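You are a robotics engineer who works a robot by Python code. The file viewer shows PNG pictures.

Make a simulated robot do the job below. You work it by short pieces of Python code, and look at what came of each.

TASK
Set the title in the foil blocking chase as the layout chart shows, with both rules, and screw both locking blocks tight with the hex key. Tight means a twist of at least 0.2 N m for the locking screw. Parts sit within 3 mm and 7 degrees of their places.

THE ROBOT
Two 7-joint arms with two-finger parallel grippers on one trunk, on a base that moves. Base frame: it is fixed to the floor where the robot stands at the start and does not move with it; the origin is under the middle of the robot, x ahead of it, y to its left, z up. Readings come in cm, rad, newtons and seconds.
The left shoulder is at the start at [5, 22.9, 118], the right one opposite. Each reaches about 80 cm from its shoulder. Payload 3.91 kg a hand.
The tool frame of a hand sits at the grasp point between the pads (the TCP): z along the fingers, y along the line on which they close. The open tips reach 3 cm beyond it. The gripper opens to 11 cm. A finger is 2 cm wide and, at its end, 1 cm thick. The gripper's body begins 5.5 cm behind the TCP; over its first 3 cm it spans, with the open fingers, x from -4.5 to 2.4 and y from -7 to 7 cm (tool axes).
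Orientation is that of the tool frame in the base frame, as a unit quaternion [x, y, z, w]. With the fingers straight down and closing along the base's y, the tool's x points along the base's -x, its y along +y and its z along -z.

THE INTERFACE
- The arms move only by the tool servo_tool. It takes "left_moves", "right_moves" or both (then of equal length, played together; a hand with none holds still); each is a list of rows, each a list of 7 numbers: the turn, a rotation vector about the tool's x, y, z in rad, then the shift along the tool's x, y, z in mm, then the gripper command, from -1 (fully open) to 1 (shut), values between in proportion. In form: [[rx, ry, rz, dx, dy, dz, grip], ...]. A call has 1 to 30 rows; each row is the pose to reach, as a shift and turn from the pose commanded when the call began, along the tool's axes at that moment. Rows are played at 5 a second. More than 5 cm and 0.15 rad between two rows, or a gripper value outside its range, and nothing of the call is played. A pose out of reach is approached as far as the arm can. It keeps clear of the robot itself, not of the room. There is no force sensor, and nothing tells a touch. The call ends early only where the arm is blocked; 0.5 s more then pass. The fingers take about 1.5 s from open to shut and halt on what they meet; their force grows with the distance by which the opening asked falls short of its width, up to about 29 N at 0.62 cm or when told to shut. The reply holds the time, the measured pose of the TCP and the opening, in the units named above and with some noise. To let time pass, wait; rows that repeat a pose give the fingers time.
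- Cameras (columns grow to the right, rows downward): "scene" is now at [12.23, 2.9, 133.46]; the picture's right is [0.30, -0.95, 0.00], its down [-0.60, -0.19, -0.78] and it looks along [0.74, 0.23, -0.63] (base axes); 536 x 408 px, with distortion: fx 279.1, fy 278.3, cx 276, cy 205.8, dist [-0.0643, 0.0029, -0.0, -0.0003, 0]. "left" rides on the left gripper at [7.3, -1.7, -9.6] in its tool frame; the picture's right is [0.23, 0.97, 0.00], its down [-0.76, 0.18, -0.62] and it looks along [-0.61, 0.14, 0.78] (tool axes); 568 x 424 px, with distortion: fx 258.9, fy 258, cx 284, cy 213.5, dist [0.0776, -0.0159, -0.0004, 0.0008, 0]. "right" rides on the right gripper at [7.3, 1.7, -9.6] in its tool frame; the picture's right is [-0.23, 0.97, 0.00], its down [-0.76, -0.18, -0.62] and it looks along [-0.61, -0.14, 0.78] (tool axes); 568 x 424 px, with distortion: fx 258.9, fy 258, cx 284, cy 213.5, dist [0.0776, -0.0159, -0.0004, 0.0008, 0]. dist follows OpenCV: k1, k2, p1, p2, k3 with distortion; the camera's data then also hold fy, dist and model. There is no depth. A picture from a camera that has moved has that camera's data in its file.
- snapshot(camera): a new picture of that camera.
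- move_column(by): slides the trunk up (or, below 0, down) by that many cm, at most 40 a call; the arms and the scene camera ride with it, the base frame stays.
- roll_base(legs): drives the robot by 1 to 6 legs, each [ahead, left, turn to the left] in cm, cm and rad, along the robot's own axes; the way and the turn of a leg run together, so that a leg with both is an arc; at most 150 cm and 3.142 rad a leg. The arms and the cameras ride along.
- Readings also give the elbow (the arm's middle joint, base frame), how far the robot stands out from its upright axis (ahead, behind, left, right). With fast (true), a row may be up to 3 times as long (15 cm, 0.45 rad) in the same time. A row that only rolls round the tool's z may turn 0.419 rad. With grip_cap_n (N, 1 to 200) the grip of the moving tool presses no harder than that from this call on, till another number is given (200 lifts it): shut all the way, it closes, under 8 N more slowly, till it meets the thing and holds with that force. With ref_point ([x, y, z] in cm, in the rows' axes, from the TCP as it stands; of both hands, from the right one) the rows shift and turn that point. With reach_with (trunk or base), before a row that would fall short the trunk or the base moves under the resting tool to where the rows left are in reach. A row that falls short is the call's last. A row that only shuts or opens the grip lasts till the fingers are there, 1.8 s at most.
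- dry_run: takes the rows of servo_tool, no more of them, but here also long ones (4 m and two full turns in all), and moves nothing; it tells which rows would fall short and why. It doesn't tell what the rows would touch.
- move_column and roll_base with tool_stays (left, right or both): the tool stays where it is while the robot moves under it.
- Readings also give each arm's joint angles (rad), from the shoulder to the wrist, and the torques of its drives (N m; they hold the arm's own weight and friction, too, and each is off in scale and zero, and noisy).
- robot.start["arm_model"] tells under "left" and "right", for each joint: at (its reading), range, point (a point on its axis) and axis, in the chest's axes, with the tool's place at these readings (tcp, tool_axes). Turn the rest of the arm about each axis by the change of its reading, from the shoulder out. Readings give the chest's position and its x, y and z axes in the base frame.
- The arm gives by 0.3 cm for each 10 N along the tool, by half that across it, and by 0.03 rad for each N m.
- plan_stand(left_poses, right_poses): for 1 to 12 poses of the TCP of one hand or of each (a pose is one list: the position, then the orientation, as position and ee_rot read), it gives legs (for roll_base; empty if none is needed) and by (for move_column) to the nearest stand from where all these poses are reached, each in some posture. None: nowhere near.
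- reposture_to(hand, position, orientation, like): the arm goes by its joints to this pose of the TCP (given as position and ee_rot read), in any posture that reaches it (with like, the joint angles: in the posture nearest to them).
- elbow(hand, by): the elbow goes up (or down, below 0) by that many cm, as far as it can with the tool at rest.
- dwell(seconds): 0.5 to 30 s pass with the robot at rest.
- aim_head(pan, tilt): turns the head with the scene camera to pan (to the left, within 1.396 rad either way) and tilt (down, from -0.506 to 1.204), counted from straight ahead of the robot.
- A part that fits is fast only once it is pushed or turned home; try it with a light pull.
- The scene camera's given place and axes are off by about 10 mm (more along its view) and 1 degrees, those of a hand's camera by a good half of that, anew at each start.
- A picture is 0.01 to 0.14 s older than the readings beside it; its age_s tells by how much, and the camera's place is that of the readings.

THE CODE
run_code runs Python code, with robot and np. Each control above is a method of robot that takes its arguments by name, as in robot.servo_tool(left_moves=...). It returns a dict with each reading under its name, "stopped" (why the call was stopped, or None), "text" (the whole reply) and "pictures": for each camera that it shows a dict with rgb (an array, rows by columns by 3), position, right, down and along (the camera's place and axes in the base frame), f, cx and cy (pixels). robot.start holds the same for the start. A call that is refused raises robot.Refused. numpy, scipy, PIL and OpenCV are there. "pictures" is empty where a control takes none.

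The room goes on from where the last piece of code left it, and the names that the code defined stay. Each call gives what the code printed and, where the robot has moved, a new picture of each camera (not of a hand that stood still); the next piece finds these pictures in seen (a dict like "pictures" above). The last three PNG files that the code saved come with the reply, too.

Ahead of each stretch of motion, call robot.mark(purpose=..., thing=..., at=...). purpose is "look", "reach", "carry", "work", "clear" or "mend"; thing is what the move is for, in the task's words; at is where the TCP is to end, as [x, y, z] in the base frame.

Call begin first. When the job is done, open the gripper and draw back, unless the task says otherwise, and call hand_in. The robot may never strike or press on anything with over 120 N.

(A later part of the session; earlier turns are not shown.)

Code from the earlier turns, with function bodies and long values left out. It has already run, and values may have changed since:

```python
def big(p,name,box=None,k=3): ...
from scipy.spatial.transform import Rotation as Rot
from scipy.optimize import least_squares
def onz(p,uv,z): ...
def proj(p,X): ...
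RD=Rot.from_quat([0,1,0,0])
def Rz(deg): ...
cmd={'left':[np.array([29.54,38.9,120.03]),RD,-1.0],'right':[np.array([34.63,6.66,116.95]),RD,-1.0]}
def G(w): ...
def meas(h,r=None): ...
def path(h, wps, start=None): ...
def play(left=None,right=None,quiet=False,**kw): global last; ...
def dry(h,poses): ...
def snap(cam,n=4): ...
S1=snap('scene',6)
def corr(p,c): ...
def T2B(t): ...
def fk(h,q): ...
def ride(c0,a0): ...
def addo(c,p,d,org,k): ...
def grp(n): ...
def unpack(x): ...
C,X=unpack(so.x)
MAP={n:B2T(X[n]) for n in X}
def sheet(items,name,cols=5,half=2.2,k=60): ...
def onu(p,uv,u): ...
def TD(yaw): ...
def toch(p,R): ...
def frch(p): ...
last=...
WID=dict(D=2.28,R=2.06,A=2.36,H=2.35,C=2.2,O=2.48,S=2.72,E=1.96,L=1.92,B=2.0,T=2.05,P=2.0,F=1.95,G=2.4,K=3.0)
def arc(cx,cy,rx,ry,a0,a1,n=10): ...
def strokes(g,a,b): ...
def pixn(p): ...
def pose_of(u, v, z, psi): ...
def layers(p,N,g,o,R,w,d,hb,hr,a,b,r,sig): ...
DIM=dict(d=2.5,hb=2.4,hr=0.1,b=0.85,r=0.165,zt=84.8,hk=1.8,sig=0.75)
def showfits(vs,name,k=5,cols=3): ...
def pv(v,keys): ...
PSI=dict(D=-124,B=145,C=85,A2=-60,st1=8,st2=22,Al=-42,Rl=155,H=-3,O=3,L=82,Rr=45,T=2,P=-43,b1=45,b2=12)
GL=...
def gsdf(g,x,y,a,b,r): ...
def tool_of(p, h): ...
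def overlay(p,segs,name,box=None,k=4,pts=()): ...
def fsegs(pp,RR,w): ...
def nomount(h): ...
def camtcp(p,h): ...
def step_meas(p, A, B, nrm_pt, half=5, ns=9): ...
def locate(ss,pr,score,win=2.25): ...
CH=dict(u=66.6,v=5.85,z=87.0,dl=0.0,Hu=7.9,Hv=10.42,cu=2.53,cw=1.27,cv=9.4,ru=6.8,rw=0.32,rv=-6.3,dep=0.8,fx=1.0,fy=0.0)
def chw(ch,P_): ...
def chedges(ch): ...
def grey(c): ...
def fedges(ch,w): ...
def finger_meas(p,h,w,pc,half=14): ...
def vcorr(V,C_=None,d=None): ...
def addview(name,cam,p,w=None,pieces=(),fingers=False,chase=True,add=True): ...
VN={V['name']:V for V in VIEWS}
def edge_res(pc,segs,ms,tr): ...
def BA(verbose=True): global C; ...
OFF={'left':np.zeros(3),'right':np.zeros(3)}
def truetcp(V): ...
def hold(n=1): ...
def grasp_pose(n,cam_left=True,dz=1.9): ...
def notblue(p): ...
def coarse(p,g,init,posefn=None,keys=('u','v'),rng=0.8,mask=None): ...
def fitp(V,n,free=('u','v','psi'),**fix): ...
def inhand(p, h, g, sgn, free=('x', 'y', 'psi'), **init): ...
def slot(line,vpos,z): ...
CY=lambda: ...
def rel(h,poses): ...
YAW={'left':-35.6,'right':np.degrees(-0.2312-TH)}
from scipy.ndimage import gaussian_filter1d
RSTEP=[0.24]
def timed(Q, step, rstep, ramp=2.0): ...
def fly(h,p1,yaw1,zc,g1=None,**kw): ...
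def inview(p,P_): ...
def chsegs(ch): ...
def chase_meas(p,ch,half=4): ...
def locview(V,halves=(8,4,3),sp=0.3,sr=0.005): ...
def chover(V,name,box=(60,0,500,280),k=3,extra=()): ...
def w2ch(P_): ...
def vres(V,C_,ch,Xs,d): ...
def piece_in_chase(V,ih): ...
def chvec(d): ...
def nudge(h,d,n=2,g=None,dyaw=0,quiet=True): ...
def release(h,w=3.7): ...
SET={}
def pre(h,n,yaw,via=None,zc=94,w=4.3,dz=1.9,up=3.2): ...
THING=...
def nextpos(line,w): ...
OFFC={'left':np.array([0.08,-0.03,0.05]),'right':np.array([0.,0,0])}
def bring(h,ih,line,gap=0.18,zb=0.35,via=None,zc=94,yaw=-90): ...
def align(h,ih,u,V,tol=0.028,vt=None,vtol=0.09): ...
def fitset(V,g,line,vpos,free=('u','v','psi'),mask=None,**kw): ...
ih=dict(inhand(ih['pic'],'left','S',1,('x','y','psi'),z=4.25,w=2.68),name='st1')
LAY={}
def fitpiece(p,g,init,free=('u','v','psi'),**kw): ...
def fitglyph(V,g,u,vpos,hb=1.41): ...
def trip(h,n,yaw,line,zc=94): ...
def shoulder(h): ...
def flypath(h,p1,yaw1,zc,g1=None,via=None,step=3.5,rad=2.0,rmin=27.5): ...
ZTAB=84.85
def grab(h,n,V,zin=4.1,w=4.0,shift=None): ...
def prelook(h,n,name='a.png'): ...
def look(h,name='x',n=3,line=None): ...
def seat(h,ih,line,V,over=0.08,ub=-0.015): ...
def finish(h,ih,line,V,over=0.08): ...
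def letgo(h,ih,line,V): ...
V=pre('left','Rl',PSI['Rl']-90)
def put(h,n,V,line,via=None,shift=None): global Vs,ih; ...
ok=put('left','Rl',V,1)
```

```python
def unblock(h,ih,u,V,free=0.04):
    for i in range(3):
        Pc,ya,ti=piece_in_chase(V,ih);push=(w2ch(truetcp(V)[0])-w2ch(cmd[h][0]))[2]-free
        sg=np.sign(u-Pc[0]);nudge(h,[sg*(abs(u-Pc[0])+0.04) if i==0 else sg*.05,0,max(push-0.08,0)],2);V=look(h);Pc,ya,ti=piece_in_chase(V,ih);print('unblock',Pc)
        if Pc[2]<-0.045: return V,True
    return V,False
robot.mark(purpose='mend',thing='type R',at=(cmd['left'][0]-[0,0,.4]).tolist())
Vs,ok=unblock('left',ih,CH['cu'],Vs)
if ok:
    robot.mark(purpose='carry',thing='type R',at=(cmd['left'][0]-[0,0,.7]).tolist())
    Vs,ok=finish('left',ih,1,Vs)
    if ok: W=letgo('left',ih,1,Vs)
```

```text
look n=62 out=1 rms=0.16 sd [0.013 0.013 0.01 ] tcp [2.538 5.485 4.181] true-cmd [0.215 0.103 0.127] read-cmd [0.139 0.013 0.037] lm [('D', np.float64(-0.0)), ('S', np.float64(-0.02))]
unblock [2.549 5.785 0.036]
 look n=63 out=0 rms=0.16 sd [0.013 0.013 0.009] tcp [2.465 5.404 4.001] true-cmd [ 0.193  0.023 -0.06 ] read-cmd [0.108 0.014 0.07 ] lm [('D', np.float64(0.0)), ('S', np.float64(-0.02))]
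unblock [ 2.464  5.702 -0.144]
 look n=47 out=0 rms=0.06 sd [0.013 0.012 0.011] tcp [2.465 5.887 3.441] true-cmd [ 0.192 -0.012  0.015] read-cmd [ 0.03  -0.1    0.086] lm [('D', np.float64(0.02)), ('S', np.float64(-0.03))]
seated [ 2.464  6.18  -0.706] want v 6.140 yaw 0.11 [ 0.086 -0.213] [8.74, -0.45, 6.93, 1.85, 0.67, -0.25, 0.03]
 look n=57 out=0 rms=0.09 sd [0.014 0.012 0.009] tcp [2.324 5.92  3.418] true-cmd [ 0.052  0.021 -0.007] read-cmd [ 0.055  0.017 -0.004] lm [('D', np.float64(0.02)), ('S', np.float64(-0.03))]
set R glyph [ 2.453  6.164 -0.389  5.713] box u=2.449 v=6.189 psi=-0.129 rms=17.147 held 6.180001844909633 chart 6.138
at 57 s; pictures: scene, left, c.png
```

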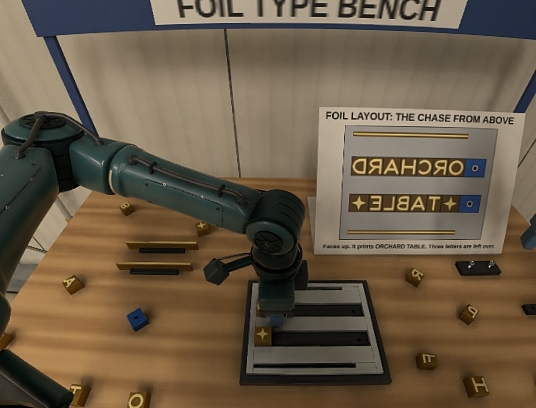

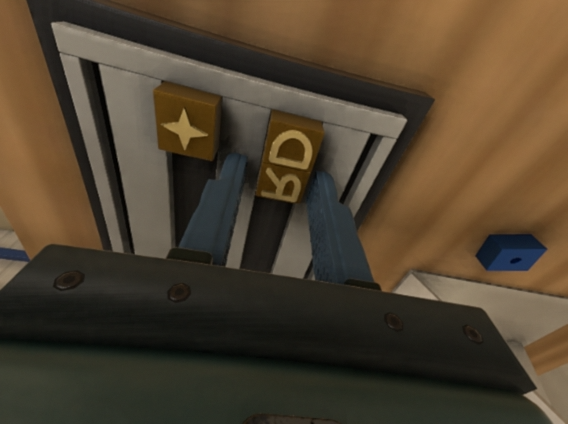

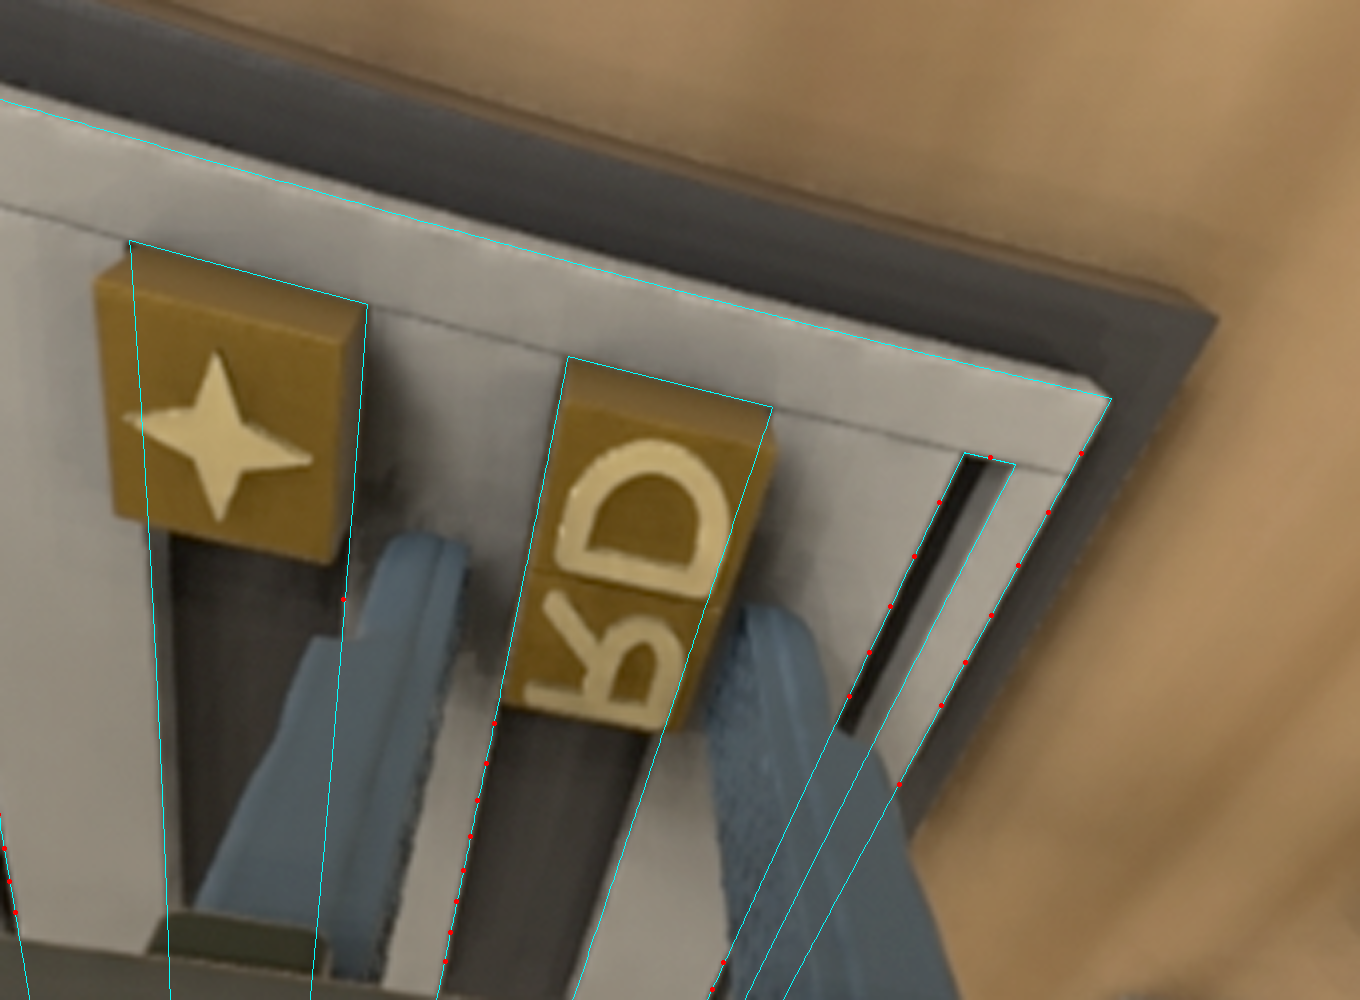

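```python
UB={'left':-0.035,'right':-0.02};OFFC['left']=np.array([0.09,0.08,0.03])
def bring(h,ih,line,gap=0.18,zb=0.35,via=None,zc=94,yaw=-90):
    vt=nextpos(line,ih['w']);R=TD(yaw+CY());off=R.apply([ih['x'],ih['y'],ih['z']])
    robot.mark(purpose='carry',thing=THING[ih['name']],at=(slot(line,vt,-0.78)-off).tolist())
    fly(h,slot(line,vt-gap,zb)-off-chvec(OFFC[h]-[UB[h],0,0]),yaw+CY(),zc,via=via)
    V=look(h);Pc,ya,ti=piece_in_chase(V,ih);print('piece',Pc,'want %.3f %.3f'%(CH['cu']*line+UB[h],vt-gap),'yaw %.2f'%ya,'tilt',ti);return V
def seat(h,ih,line,V,over=0.08):
    V,ok=align(h,ih,CH['cu']*line+UB[h],V)
    Pc,ya,ti=piece_in_chase(V,ih)
    nudge(h,[0,0,-0.25-Pc[2]],3);V=look(h);Pc,ya,ti=piece_in_chase(V,ih);print('entered?',Pc,ti)
    if Pc[2]>-0.08:
        print('BLOCKED');robot.mark(purpose='mend',thing=THING[ih['name']],at=cmd[h][0].tolist());V,ok=unblock(h,ih,CH['cu']*line,V)
        if not ok: return V,False
        robot.mark(purpose='carry',thing=THING[ih['name']],at=(cmd[h][0]-[0,0,.6]).tolist())
    return finish(h,ih,line,V,over)
def cycle(h,n,line,yaw=None,**kw):
    global V,W,ok
    yaw=PSI[n]-90 if yaw is None else yaw
    t=trip(h,n,yaw,line);print(t);assert 'every row' in t[1]
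    V=pre(h,n,yaw,**kw);v=V['fit']
    assert v['rms']<9 and abs(v['psi']-PSI[n])<8 and np.hypot(v['u']-MAP[n][0],v['v']-MAP[n][1])<0.7
    ok=put(h,n,V,line)
    if ok: W=letgo(h,ih,line,Vs)
    else: print('NOT SEATED')
cycle('left','Al',1)
for ps in range(-180,180,45):
    pc=vcorr(VN['S1']);v=fitpiece(pc,'E',dict(u=MAP['E'][0],v=MAP['E'][1],psi=ps));print(ps,pv(v,('u','v','psi')))
```

```text
(13, 'every row is in reach')
left pos [66.56 61.11 92.22] err [ 0.133  0.241 -0.008] roterr deg [-0.21  0.15 -0.02] w 4.25 q [1.583, 1.946, -1.806, 2.028, 1.47, -1.372, -1.854]
Alpre 0 0 {}
Al u=73.606 v=51.972 psi=-42.183 w=2.262 d=2.489 rms=5.451
Al u=73.606 v=51.971 psi=-41.993 rms=6.312 map [73.744 51.946 87.128]
left pos [66.37 60.65 88.96] err [0.087 0.008 0.01 ] roterr deg [-0.21  0.15 -0.02] w 2.47 q [1.539, 1.911, -1.887, 2.009, 1.431, -1.255, -1.827]
in hand x=0.142 y=-0.036 z=4.105 psi=0.490 w=2.434 rms=9.843
left pos [67.15 17.71 91.35] err [-0.125 -0.062 -0.024] roterr deg [-0.26  0.23 -0.07] w 2.47 q [1.503, 0.611, -1.759, 2.096, 1.41, -1.4, 0.293]
 look n=74 out=0 rms=0.15 sd [0.012 0.011 0.008] tcp [2.359 3.234 4.291] true-cmd [-0.059 -0.011 -0.084] read-cmd [-0.132 -0.045 -0.024] lm [('D', np.float64(0.01)), ('R', np.float64(0.0)), ('S', np.float64(-0.03))]
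piece [2.308 3.364 0.186] want 2.472 3.467 yaw -0.10 tilt [-0.223 -0.172]
 look n=72 out=1 rms=0.19 sd [0.012 0.011 0.009] tcp [2.512 3.264 4.373] true-cmd [-0.07   0.02  -0.002] read-cmd [-0.18   0.071  0.056] lm [('D', np.float64(0.01)), ('R', np.float64(0.0)), ('S', np.float64(-0.03))]
  aligned? [2.469 3.39  0.267]
 look n=70 out=0 rms=0.17 sd [0.011 0.01  0.008] tcp [2.521 3.257 3.794] true-cmd [-0.061  0.012 -0.063] read-cmd [-0.164 -0.032 -0.086] lm [('D', np.float64(0.01)), ('R', np.float64(-0.0)), ('S', np.float64(-0.03))]
entered? [ 2.473  3.388 -0.311] [-0.174 -0.159]
 look n=65 out=0 rms=0.21 sd [0.01  0.011 0.008] tcp [2.569 3.824 3.357] true-cmd [-0.013  0.    -0.031] read-cmd [-0.11  -0.044  0.093] lm [('D', np.float64(0.01)), ('R', np.float64(0.01)), ('S', np.float64(-0.03))]
seated [ 2.512  3.948 -0.748] want v 3.887 yaw -0.12 [-0.298 -0.259] [11.29, 0.28, 8.23, -0.09, -0.33, -0.6, -0.04]
 look n=66 out=1 rms=0.11 sd [0.01  0.01  0.009] tcp [2.664 3.846 3.356] true-cmd [ 0.082  0.023 -0.033] read-cmd [0.045 0.057 0.083] lm [('D', np.float64(0.01)), ('R', np.float64(0.01)), ('S', np.float64(-0.03))]
set A glyph [2.507 3.925 0.078 6.024] box u=2.491 v=3.988 psi=2.651 rms=14.166 held 3.9476581063988783 chart 3.9115
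-180 u=62.084 v=59.575 psi=-198.692 rms=10.229
-135 u=61.086 v=58.192 psi=-209.102 rms=15.434
-90 u=62.142 v=59.656 psi=-92.620 rms=14.895
-45 u=62.142 v=59.655 psi=-92.558 rms=14.882
0 u=62.085 v=59.535 psi=-19.593 rms=12.113
45 u=61.092 v=58.204 psi=-29.047 rms=15.289
90 u=62.131 v=59.676 psi=85.707 rms=14.943
135 u=62.134 v=59.676 psi=85.814 rms=14.865
at 71 s; pictures: scene, left, a.png, b.png, c.png
```

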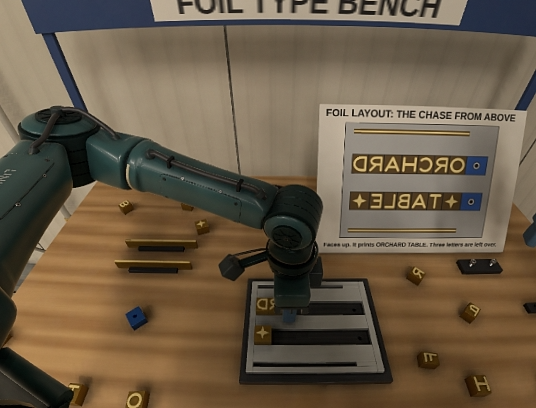

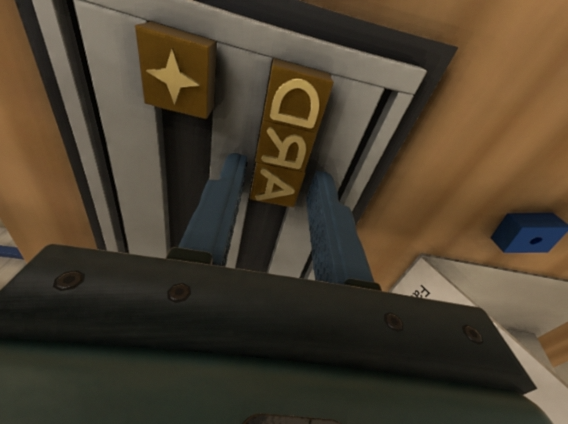

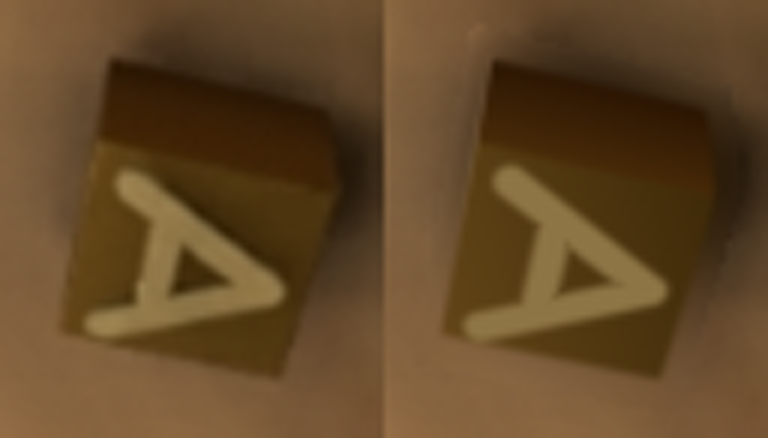

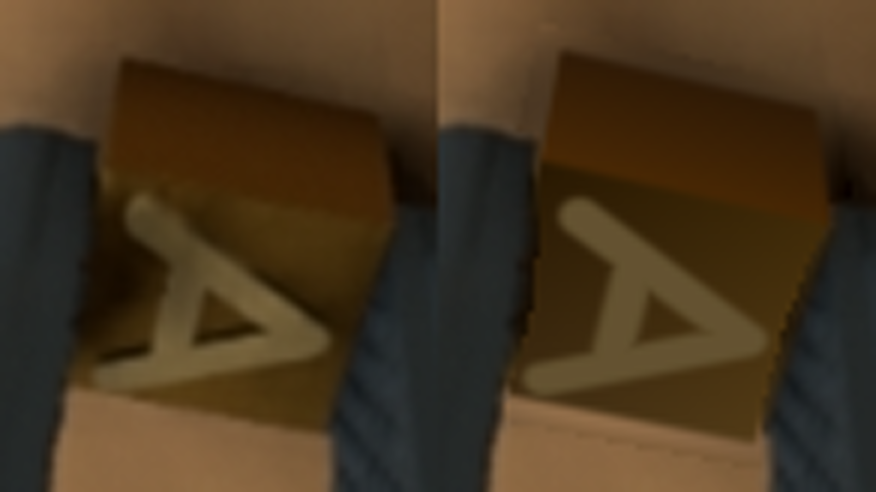

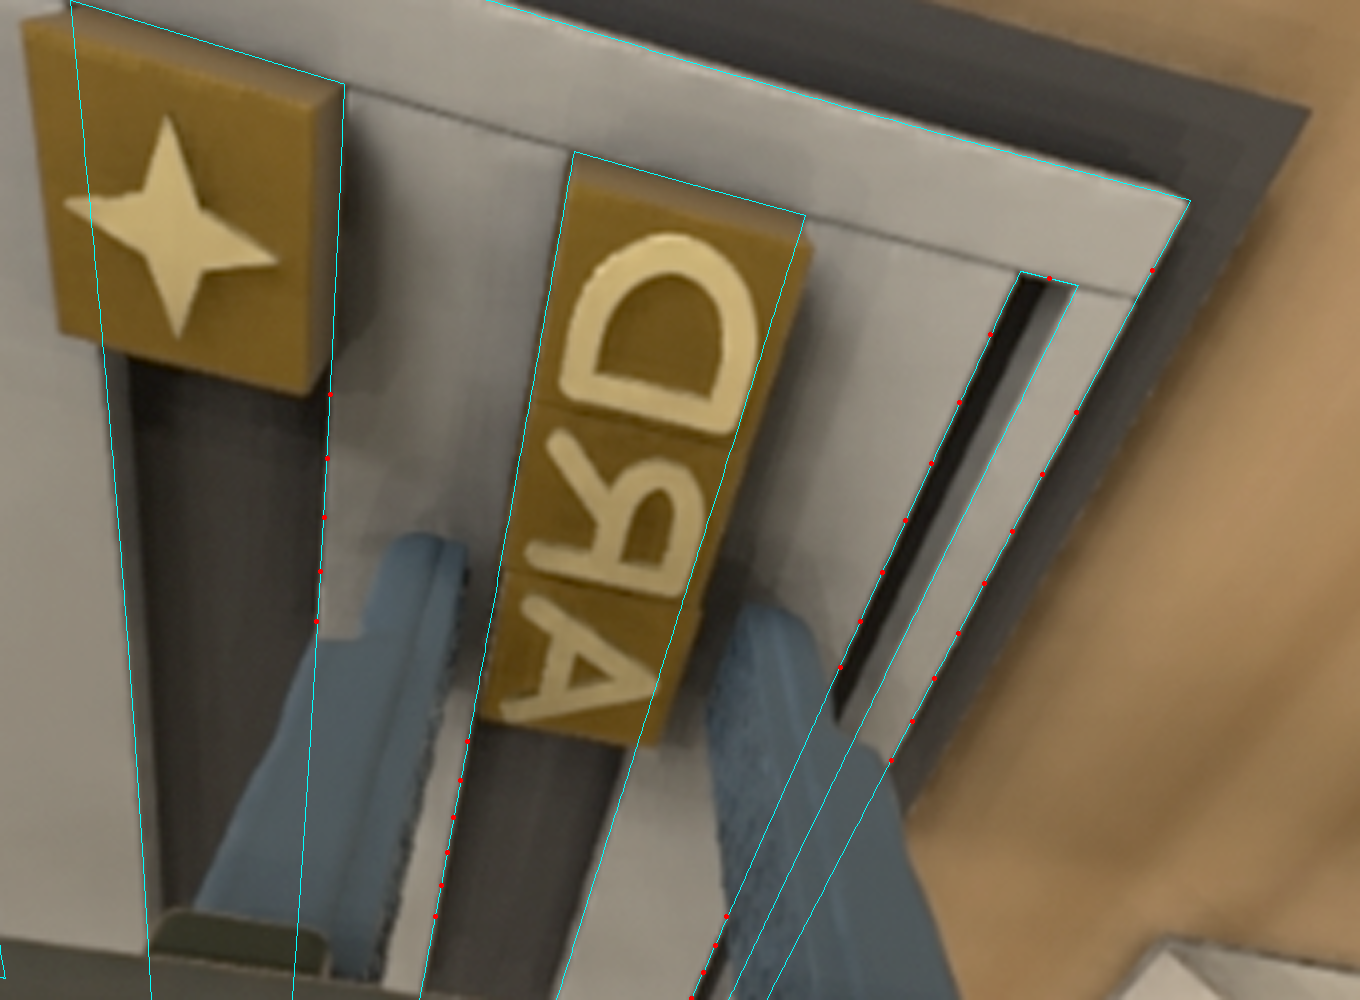

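```python
print(proj(vcorr(V),T2B([62.1,59.6,87.1])))
big(V['p'],'a.png',None,2);big(S1,'b.png',(90,185,118,212),30)
```

```text
[ 39.197 142.968]
at 71 s; pictures: a.png, b.png
```

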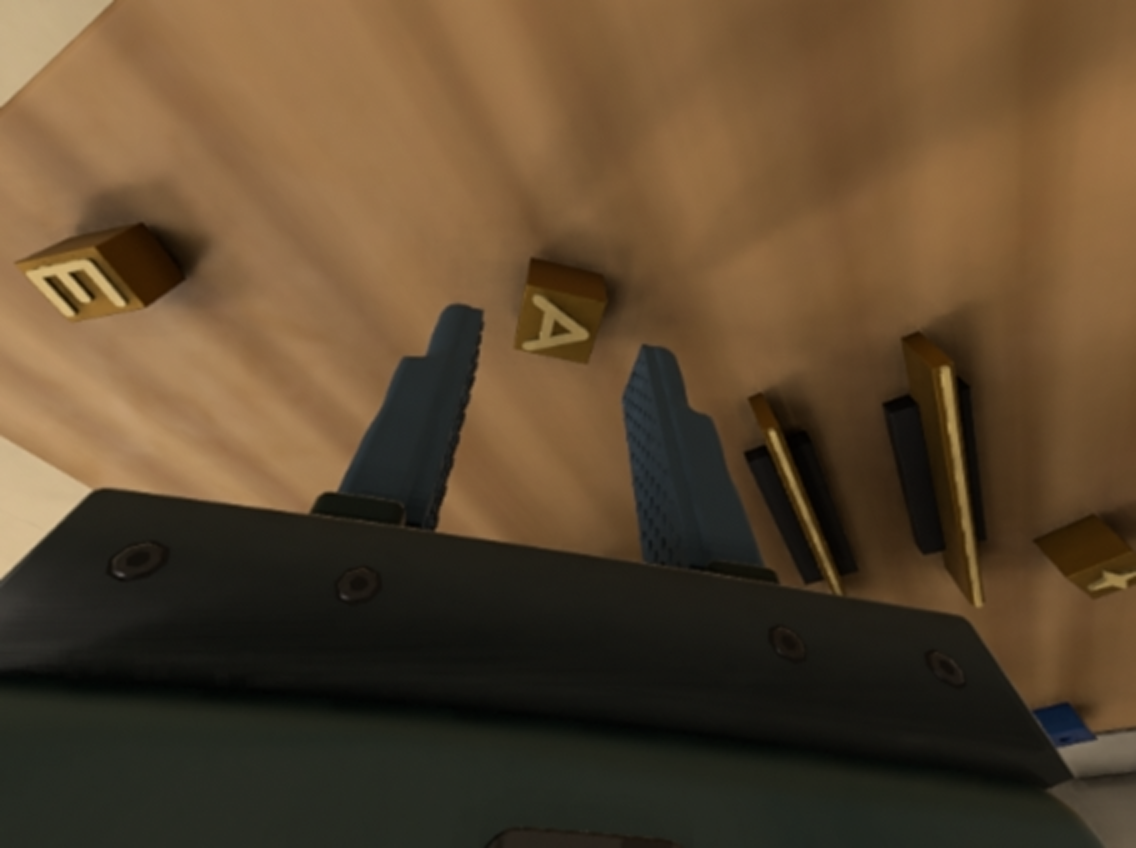

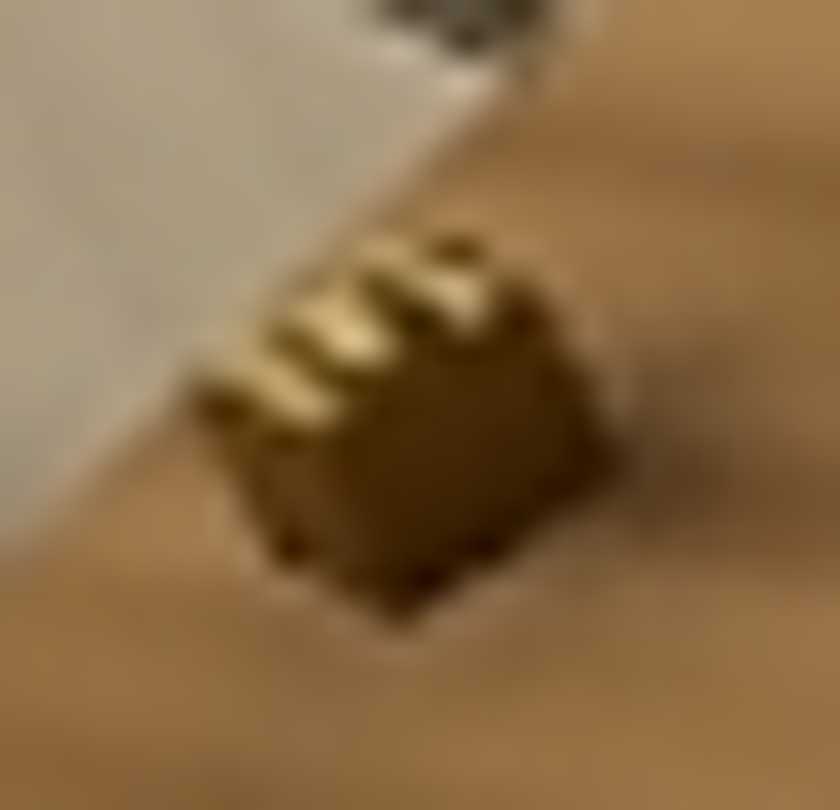

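```python
MAP['E']=np.array([62.1,59.6,87.13]);PSI['E']=161.3
v=fitp(V,'E');print(pv(v,('u','v','psi')));assert v['rms']<12
MAP['E'][:2]=v['u'],v['v'];PSI['E']=v['psi']
YH={'left':0.005,'right':None}
_grab=grab
def grab(h,n,V,**kw):
    ih=_grab(h,n,V,**kw)
    if YH[h] is not None and abs(ih['y'])<0.1: ih['y']=YH[h]
    return ih
def nextpos(line,w):
    i=len(SET[line]);edge=SET[line][-1][1]-SET[line][-1][2]/2
    return max(edge-w/2,LAY[line][i]+0.02)
OFFC['left']=np.array([0.05,0.04,0.0]);UB['left']=-0.02
cycle('left','E',-1)
```

```text
u=62.005 v=59.598 psi=163.548 rms=13.870
Traceback (most recent call last):
  File "code54", line 3, in <module>
    v=fitp(V,'E');print(pv(v,('u','v','psi')));assert v['rms']<12
                                                      ^^^^^^^^^^^
AssertionError
at 71 s; pictures: none, as the robot has not moved
```

```python
MAP['E'][:2]=62.04,59.58;PSI['E']=162.5
YH={'left':0.005,'right':None}
_grab=grab
def grab(h,n,V,**kw):
    ih=_grab(h,n,V,**kw)
    if YH[h] is not None and abs(ih['y'])<0.1: ih['y']=YH[h]
    return ih
def nextpos(line,w):
    i=len(SET[line]);edge=SET[line][-1][1]-SET[line][-1][2]/2
    return max(edge-w/2,LAY[line][i]+0.02)
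OFFC['left']=np.array([0.05,0.04,0.0]);UB['left']=-0.02
cycle('left','E',-1)
```

```text
(19, 'every row is in reach')
left pos [53.77 67.12 92.22] err [-0.154 -0.178 -0.01 ] roterr deg [ 0.23 -0.1   0.06] w 4.3 q [1.552, 2.405, -1.812, 2.129, 1.443, -1.347, 1.361]
Epre 0 0 {}
E u=62.116 v=59.772 psi=163.689 w=1.813 d=2.469 rms=8.408
E u=62.117 v=59.771 psi=163.749 rms=8.523 map [62.04 59.58 87.13]
left pos [53.94 67.38 88.86] err [-0.232 -0.035 -0.09 ] roterr deg [ 0.16 -0.01  0.03] w 2.47 q [1.578, 2.368, -1.925, 2.089, 1.386, -1.271, 1.395]
in hand x=0.409 y=-0.804 z=4.055 psi=0.929 w=1.854 rms=11.219
Traceback (most recent call last):
  File "code55", line 13, in <module>
    cycle('left','E',-1)
    ~~~~~^^^^^^^^^^^^^^^
  File "code52", line 23, in cycle
    ok=put(h,n,V,line)
  File "code50", line 5, in put
    assert abs(last[h+'_gripper_width']-2.48)<0.07 and abs(ih['y'])<0.1 and abs(ih['psi'])<3 and abs(ih['x'])<0.6
           ^^^^^^^^^^^^^^^^^^^^^^^^^^^^^^^^^^^^^^^^^^^^^^^^^^^^^^^^^^^^^^^^^^^^^^^^^^^^^^^^^^^^^^^^^^^^^^^^^^^^^^
AssertionError
at 78 s; pictures: scene, left, a.png, b.png
```

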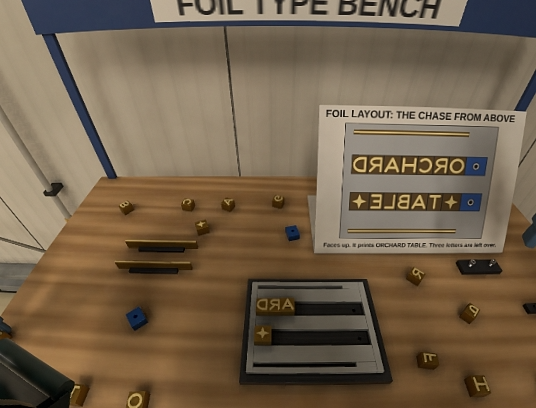

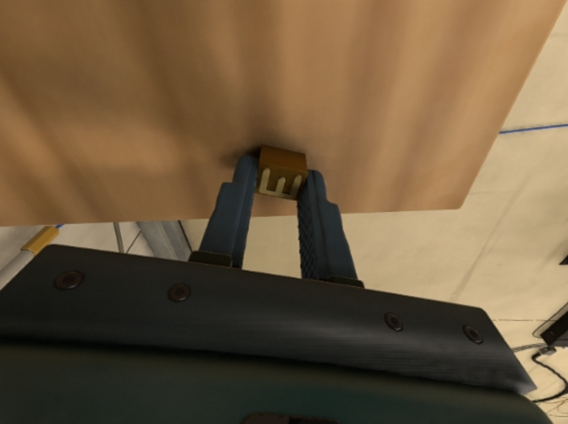

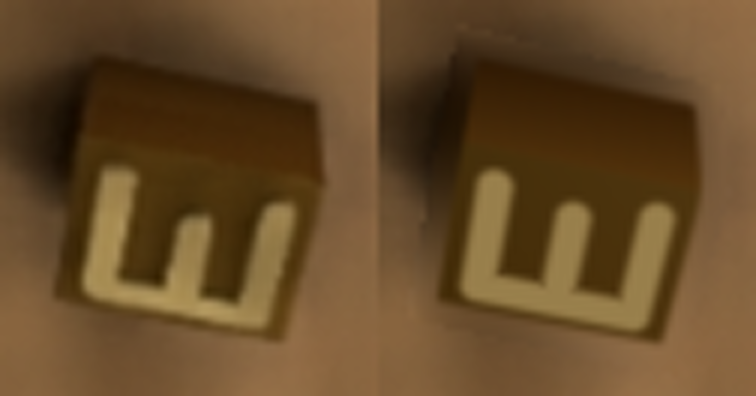

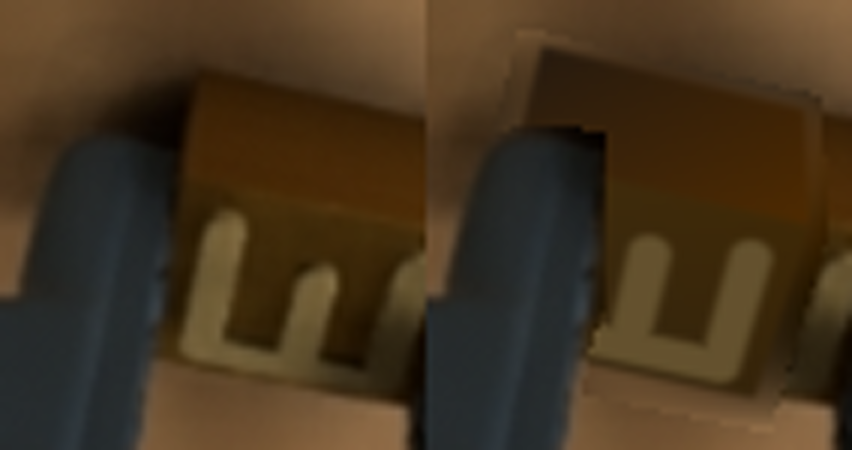

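```python
def inhand(p,h,g,sgn,free=('x','y','psi'),**init):
    pc=corr(p,C[h]);pp,RR=camtcp(p,h)
    pf=lambda v:(pp+RR.apply([v['x'],v['y'],v['z']]),RR*Rot.from_rotvec(np.radians([v['rx'],v['ry'],0]))*Rot.from_euler('z',v['psi'],degrees=True)*(RD if sgn>0 else RD*Rz(180)))
    i0=dict(x=0,y=0,z=4.1,psi=0,rx=0,ry=0);i0.update(init);m=notblue(pc) if g!='K' else None;sh=max(0,1.25-WID[g]/2)
    c=[fitpiece(pc,g,dict(i0,x=sh+dx),('x',),mask=m,posefn=pf,rounds=1) for dx in(-.3,-.1,.1,.3)];i0['x']=min(c,key=lambda v:v['rms'])['x']
    v=fitpiece(pc,g,i0,free,mask=m,posefn=pf,rounds=1);v['pf']=pf;return v
Pg=ih['pic'];ih=dict(inhand(Pg,'left','E',1,z=4.055),name='E',pic=Pg);print(pv(ih,('x','y','psi')));showfits([ih],'b.png',6)
assert abs(ih['y'])<.1;ih['y']=YH['left']
def put2(h,line):
    global Vs,W,ok
    Vs=bring(h,ih,line,gap=0.42,zb=0.3,zc=95);Vs,ok=seat(h,ih,line,Vs);chover(Vs,'c.png',(130,20,470,270),4)
    if ok: W=letgo(h,ih,line,Vs)
put2('left',-1)
```

```text
x=0.418 y=0.018 psi=-1.080 rms=11.031
left pos [62.14 18.91 91.36] err [0.038 0.14  0.006] roterr deg [-0.15 -0.17 -0.07] w 2.46 q [1.478, 0.621, -1.765, 2.271, 1.351, -1.433, 0.463]
 look n=53 out=0 rms=0.20 sd [0.017 0.013 0.016] tcp [-2.484  5.089  4.233] true-cmd [ 0.099  0.184 -0.122] read-cmd [0.056 0.134 0.006] lm [('D', np.float64(0.02)), ('R', np.float64(0.01)), ('A', np.float64(0.0)), ('S', np.float64(-0.02))]
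piece [-2.47   5.498  0.177] want -2.527 5.363 yaw -0.07 tilt [ 0.109 -0.138]
 look n=57 out=1 rms=0.14 sd [0.017 0.013 0.016] tcp [-2.597  5.089  4.316] true-cmd [ 0.042  0.185 -0.039] read-cmd [-0.039  0.053  0.046] lm [('D', np.float64(0.02)), ('R', np.float64(0.01)), ('A', np.float64(0.01)), ('S', np.float64(-0.02))]
  aligned? [-2.582  5.506  0.261]
 look n=54 out=0 rms=0.16 sd [0.017 0.012 0.016] tcp [-2.493  5.082  4.301] true-cmd [ 0.092  0.178 -0.054] read-cmd [-0.008  0.173  0.036] lm [('D', np.float64(0.02)), ('R', np.float64(0.01)), ('A', np.float64(0.01)), ('S', np.float64(-0.02))]
  aligned? [-2.478  5.494  0.246]
 look n=50 out=0 rms=0.14 sd [0.017 0.015 0.016] tcp [-2.592  4.989  4.278] true-cmd [ 0.042  0.085 -0.077] read-cmd [-0.111  0.082 -0.114] lm [('D', np.float64(0.03)), ('R', np.float64(0.02)), ('A', np.float64(0.02)), ('S', np.float64(-0.01))]
  aligned? [-2.582  5.404  0.223]
 look n=55 out=0 rms=0.16 sd [0.017 0.014 0.016] tcp [-2.591  4.976  4.269] true-cmd [-0.012  0.071 -0.086] read-cmd [-0.166  0.082 -0.114] lm [('D', np.float64(0.02)), ('R', np.float64(0.01)), ('A', np.float64(0.01)), ('S', np.float64(-0.02))]
  aligned? [-2.577  5.392  0.214]
 look n=52 out=1 rms=0.14 sd [0.018 0.015 0.017] tcp [-2.542  4.986  4.124] true-cmd [0.037 0.081 0.233] read-cmd [-0.062  0.108  0.381] lm [('D', np.float64(0.03)), ('R', np.float64(0.01)), ('A', np.float64(0.02)), ('S', np.float64(-0.01))]
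entered? [-2.537  5.396  0.068] [ 0.    -0.112]
BLOCKED
 look n=58 out=1 rms=0.16 sd [0.017 0.014 0.017] tcp [-2.549  4.975  4.123] true-cmd [-0.039  0.07   0.119] read-cmd [-0.141  0.11   0.267] lm [('D', np.float64(0.02)), ('R', np.float64(0.0)), ('A', np.float64(0.01)), ('S', np.float64(-0.02))]
unblock [-2.539  5.387  0.068]
 look n=47 out=1 rms=0.10 sd [0.017 0.015 0.016] tcp [-2.455  4.994  3.987] true-cmd [ 0.005  0.089 -0.017] read-cmd [ 0.013  0.053 -0.063] lm [('D', np.float64(0.03)), ('R', np.float64(0.02)), ('A', np.float64(0.01)), ('S', np.float64(-0.01))]
unblock [-2.45   5.408 -0.068]
 look n=37 out=0 rms=0.09 sd [0.015 0.014 0.016] tcp [-2.466  5.356  3.328] true-cmd [-0.006 -0.004  0.036] read-cmd [-0.034  0.007 -0.001] lm [('D', np.float64(0.03)), ('R', np.float64(0.01)), ('A', np.float64(0.0)), ('S', np.float64(-0.01))]
seated [-2.45   5.758 -0.728] want v 5.783 yaw -0.01 [ 0.149 -0.235] [8.99, 1.04, 6.82, 1.64, 0.24, -0.55, -0.03]
 look n=47 out=0 rms=0.09 sd [0.011 0.012 0.013] tcp [-2.457  5.38   3.21 ] true-cmd [ 0.002  0.02  -0.082] read-cmd [-0.046  0.07  -0.031] lm [('D', np.float64(0.02)), ('R', np.float64(0.01)), ('A', np.float64(0.01)), ('S', np.float64(-0.02))]
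set E glyph [-2.46   5.701  0.355  7.44 ] box u=-2.460 v=5.723 psi=0.237 rms=10.232 held 5.757559249089321 chart 5.673
at 89 s; pictures: scene, left, b.png, c.png
```

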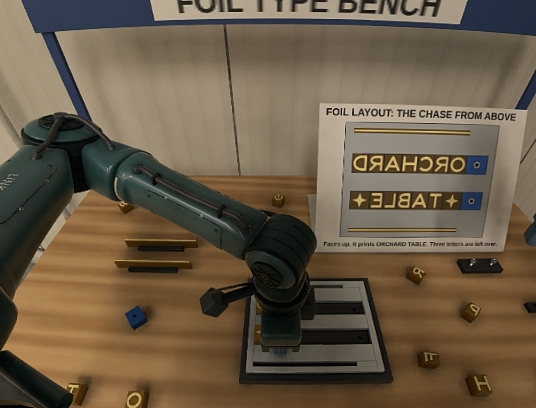

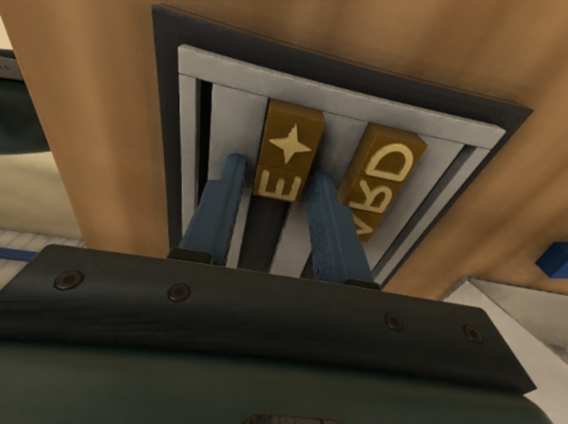

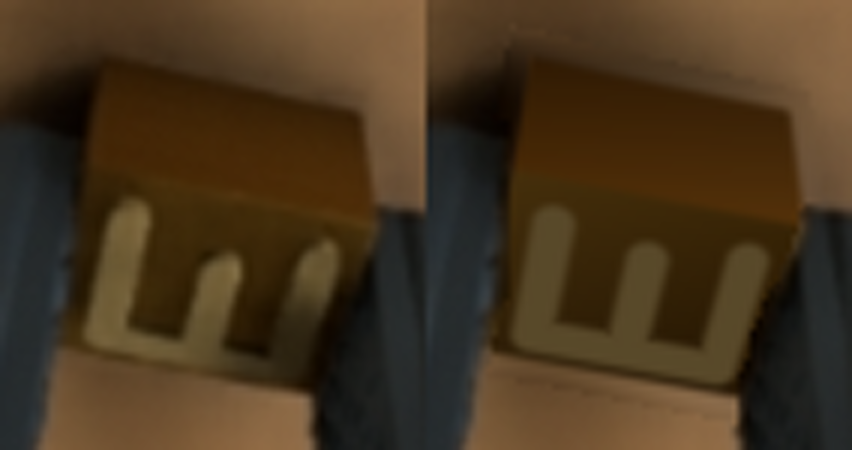

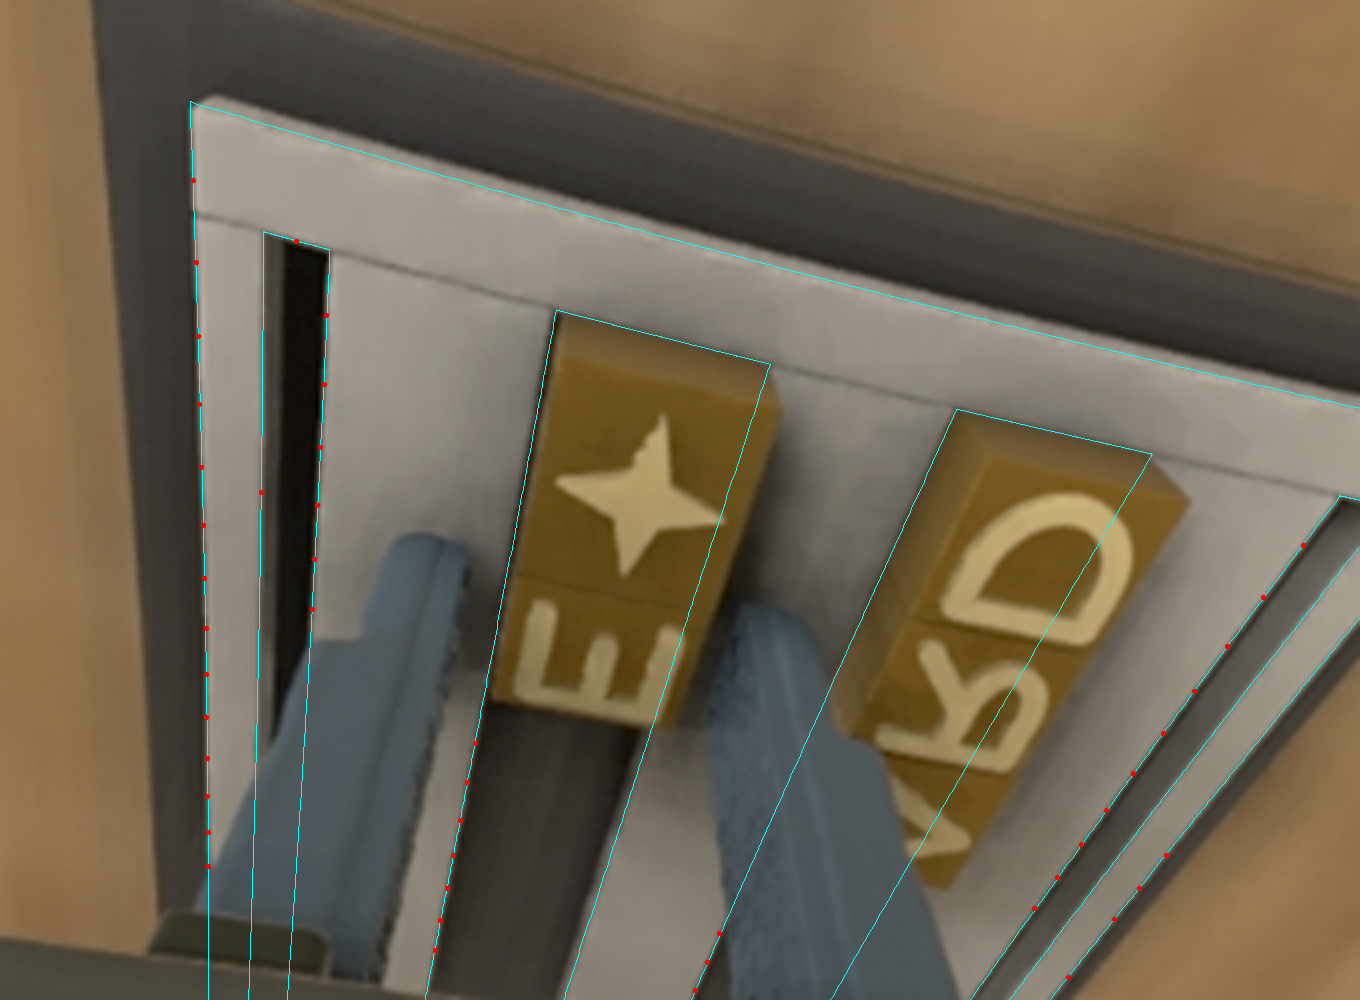

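```python
def seat(h,ih,line,V,over=0.08,u=None,fin=None):
    u=CH['cu']*line if u is None else u
    Pc,ya,ti=piece_in_chase(V,ih);e=u+UB[h]-Pc[0];e=e if abs(e)>0.03 else 0;p=cmd[h][0]
    play(**{h:path(h,[(p+chvec([e,0,min(0,0.18-Pc[2])]),None,None,dict(n=1)),(p+chvec([e,0,-0.2-Pc[2]]),None,None,dict(n=2))])},quiet=True)
    V=look(h);Pc,ya,ti=piece_in_chase(V,ih);print('entered?',Pc,ti)
    for i in range(3):
        if Pc[2]<-0.055: break
        push=(w2ch(truetcp(V)[0])-w2ch(cmd[h][0]))[2];lat=(w2ch(cmd[h][0])-w2ch(truetcp(V)[0]))[0]+OFFC[h][0]
        sg=np.sign(u-Pc[0]);du=sg*(abs(u-Pc[0])+0.11+0.04*i)-lat
        print('on rim; slide %.3f push %.3f'%(du,push));nudge(h,[du,0,push-0.13],2);V=look(h);Pc,ya,ti=piece_in_chase(V,ih);print('  now',Pc)
    else:
        if Pc[2]>=-0.055: return V,False
    return (fin or finish)(h,ih,line,V,over)
def finish(h,ih,line,V,over=0.08):
    vt=nextpos(line,ih['w']);Pc,ya,ti=piece_in_chase(V,ih);p=cmd[h][0]
    dev=w2ch(cmd[h][0])-w2ch(truetcp(V)[0]);du=np.clip(CH['cu']*line-Pc[0]-dev[0]-OFFC[h][0],-.15,.15)*.7;dz=-np.clip(dev[2],-.12,.05)*.5
    a=p+chvec([du,(vt-Pc[1])*.5,-0.62-Pc[2]+dz]);b=p+chvec([du,vt-Pc[1]+over,-0.68-Pc[2]+dz]);c=b-[0,0,.1]
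    play(**{h:path(h,[(a,None,None,dict(n=2,ease=False)),(b,None,None,dict(n=2)),(c,None,None,dict(n=1))])},quiet=True)
    V=look(h);Pc,ya,ti=piece_in_chase(V,ih);print('seated',Pc,'want v %.3f'%vt,'yaw %.2f'%ya,ti);V['Pc']=Pc
    return V,(Pc[2]<-0.62 and Pc[1]>vt-0.07)
def fly2(L,R_):
    r=play(left=flypath('left',*L),right=flypath('right',*R_));YAW['left']=L[1];YAW['right']=R_[1];return r
cmd['right'][1]=TD(YAW['right']) if (cmd['right'][1]*TD(YAW['right']).inv()).magnitude()<1e-3 else cmd['right'][1]
print(YAW,np.degrees((cmd['right'][1]*TD(YAW['right']).inv()).as_rotvec()))
OFF['right']=np.array([0.2,-0.1,0.1])
print(trip('left','C',PSI['C']-90,1),trip('right','H',PSI['H']-90,1))
gl,_=grasp_pose('C');gr,_=grasp_pose('H')
robot.mark(purpose='reach',thing='type H',at=gr.tolist())
fly2((gl+[0,0,3.2]-OFF['left'],PSI['C']-90,94,G(4.3)),(gr+[0,0,3.2]-OFF['right'],PSI['H']-90,96,G(4.3)))
VL=prelook('left','C','b.png');V=prelook('right','H')
```

```text
{'left': np.float64(-89.85065521630248), 'right': np.float64(-20.546784223424634)} [0. 0. 0.]
(13, 'every row is in reach') (11, 'right hand would fall short: row 9, 10, 11 (row 9: the arm would meet the other arm; short by 3.2 cm and 0.0 rad; the last pose is in reach with the trunk moved by -25.0 cm; with reach_with the robot looks for a place from which the rows are in reach)')
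left pos [91.74 46.02 92.18] err [-0.055 -0.011 -0.048] roterr deg [ 0.    0.11 -0.2 ] w 4.24 q [1.478, 0.99, -1.662, 1.225, 1.58, -1.398, 0.401]
right pos [ 58.33 -11.54  92.24] err [0.152 0.002 0.112] roterr deg [-0.17  0.16 -0.01] w 4.32 q [1.484, 1.026, -1.742, 2.265, -1.765, 1.414, -0.611]
Cpre 0 0 {}
C u=96.847 v=34.102 psi=80.023 w=2.133 d=2.516 rms=4.044
C u=96.847 v=34.102 psi=79.986 rms=4.054 map [96.809 34.019 87.128]
Hpre 0 0 {}
H u=56.462 v=-18.892 psi=-2.107 w=2.180 d=2.501 rms=5.573
H u=56.462 v=-18.892 psi=-2.045 rms=6.183 map [ 56.433 -18.854  87.128]
at 92 s; pictures: scene, right, left, b.png, a.png
```

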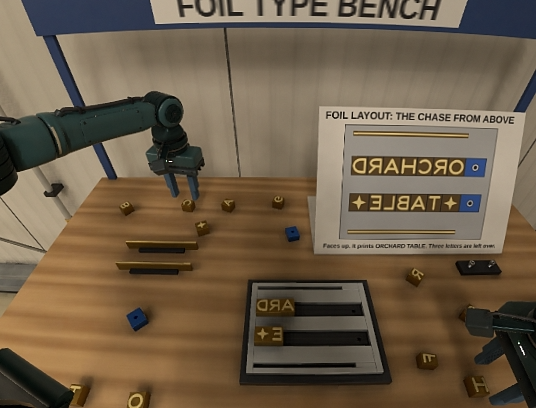

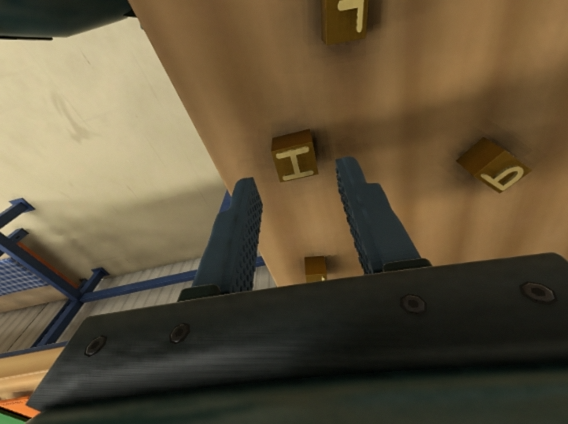

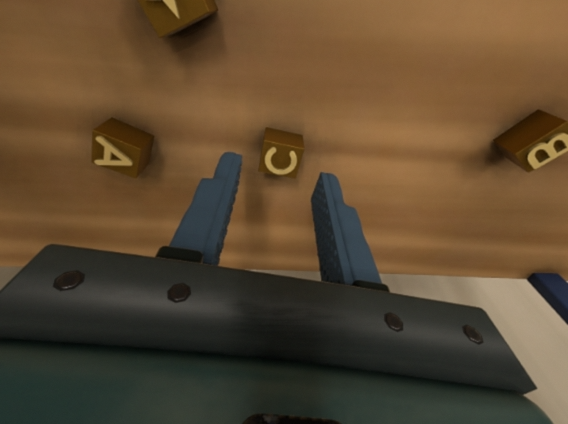

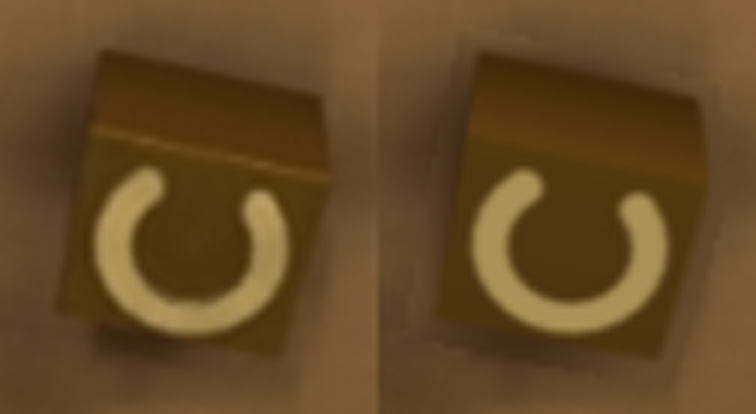

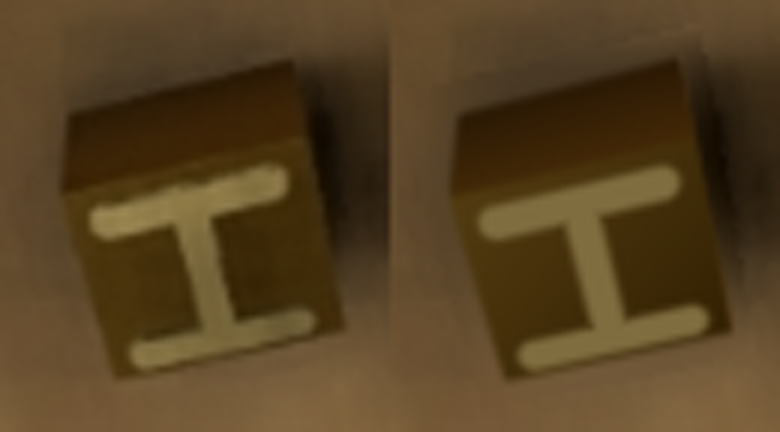

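```python
ih=grab('right','H',V);showfits([ih],'b.png',6)
assert abs(last['right_gripper_width']-2.48)<0.07 and abs(ih['y'])<0.15
pth=flypath('right',slot(1,1.2,4.3),-90,95);t=dry('right',pth+[(slot(1,1.6,3.3),TD(-90),1)]);print(t);assert 'every' in t
UB['right']=0.0;OFFC['right']=np.array([0.1,-0.1,0.05])
Vs=bring('right',ih,1,gap=0.5,zb=0.45,zc=95);chover(Vs,'c.png',(100,0,470,290),3)
```

```text
right pos [ 58.5  -11.62  88.94] err [ 0.331 -0.147 -0.01 ] roterr deg [-0.18  0.32 -0.06] w 2.48 q [1.414, 1.005, -1.78, 2.227, -1.848, 1.36, -0.635]
in hand x=0.223 y=-0.008 z=4.095 psi=0.281 w=2.276 rms=8.471
every row is in reach
right pos [67.86 15.46 91.56] err [ 0.291 -0.046  0.066] roterr deg [-0.17  0.15 -0.07] w 2.48 q [1.466, 0.042, -1.696, 1.639, -1.682, 1.452, -0.319]
 look n=114 out=0 rms=0.16 sd [0.012 0.031 0.011] tcp [2.796 0.381 4.583] true-cmd [ 0.38  -0.579  0.088] read-cmd [ 0.282 -0.084  0.066] lm [('A', np.float64(-0.4))]
piece [2.772 0.59  0.488] want 2.507 1.083 yaw -0.05 tilt [-0.218 -0.18 ]
at 97 s; pictures: scene, right, b.png, c.png
```

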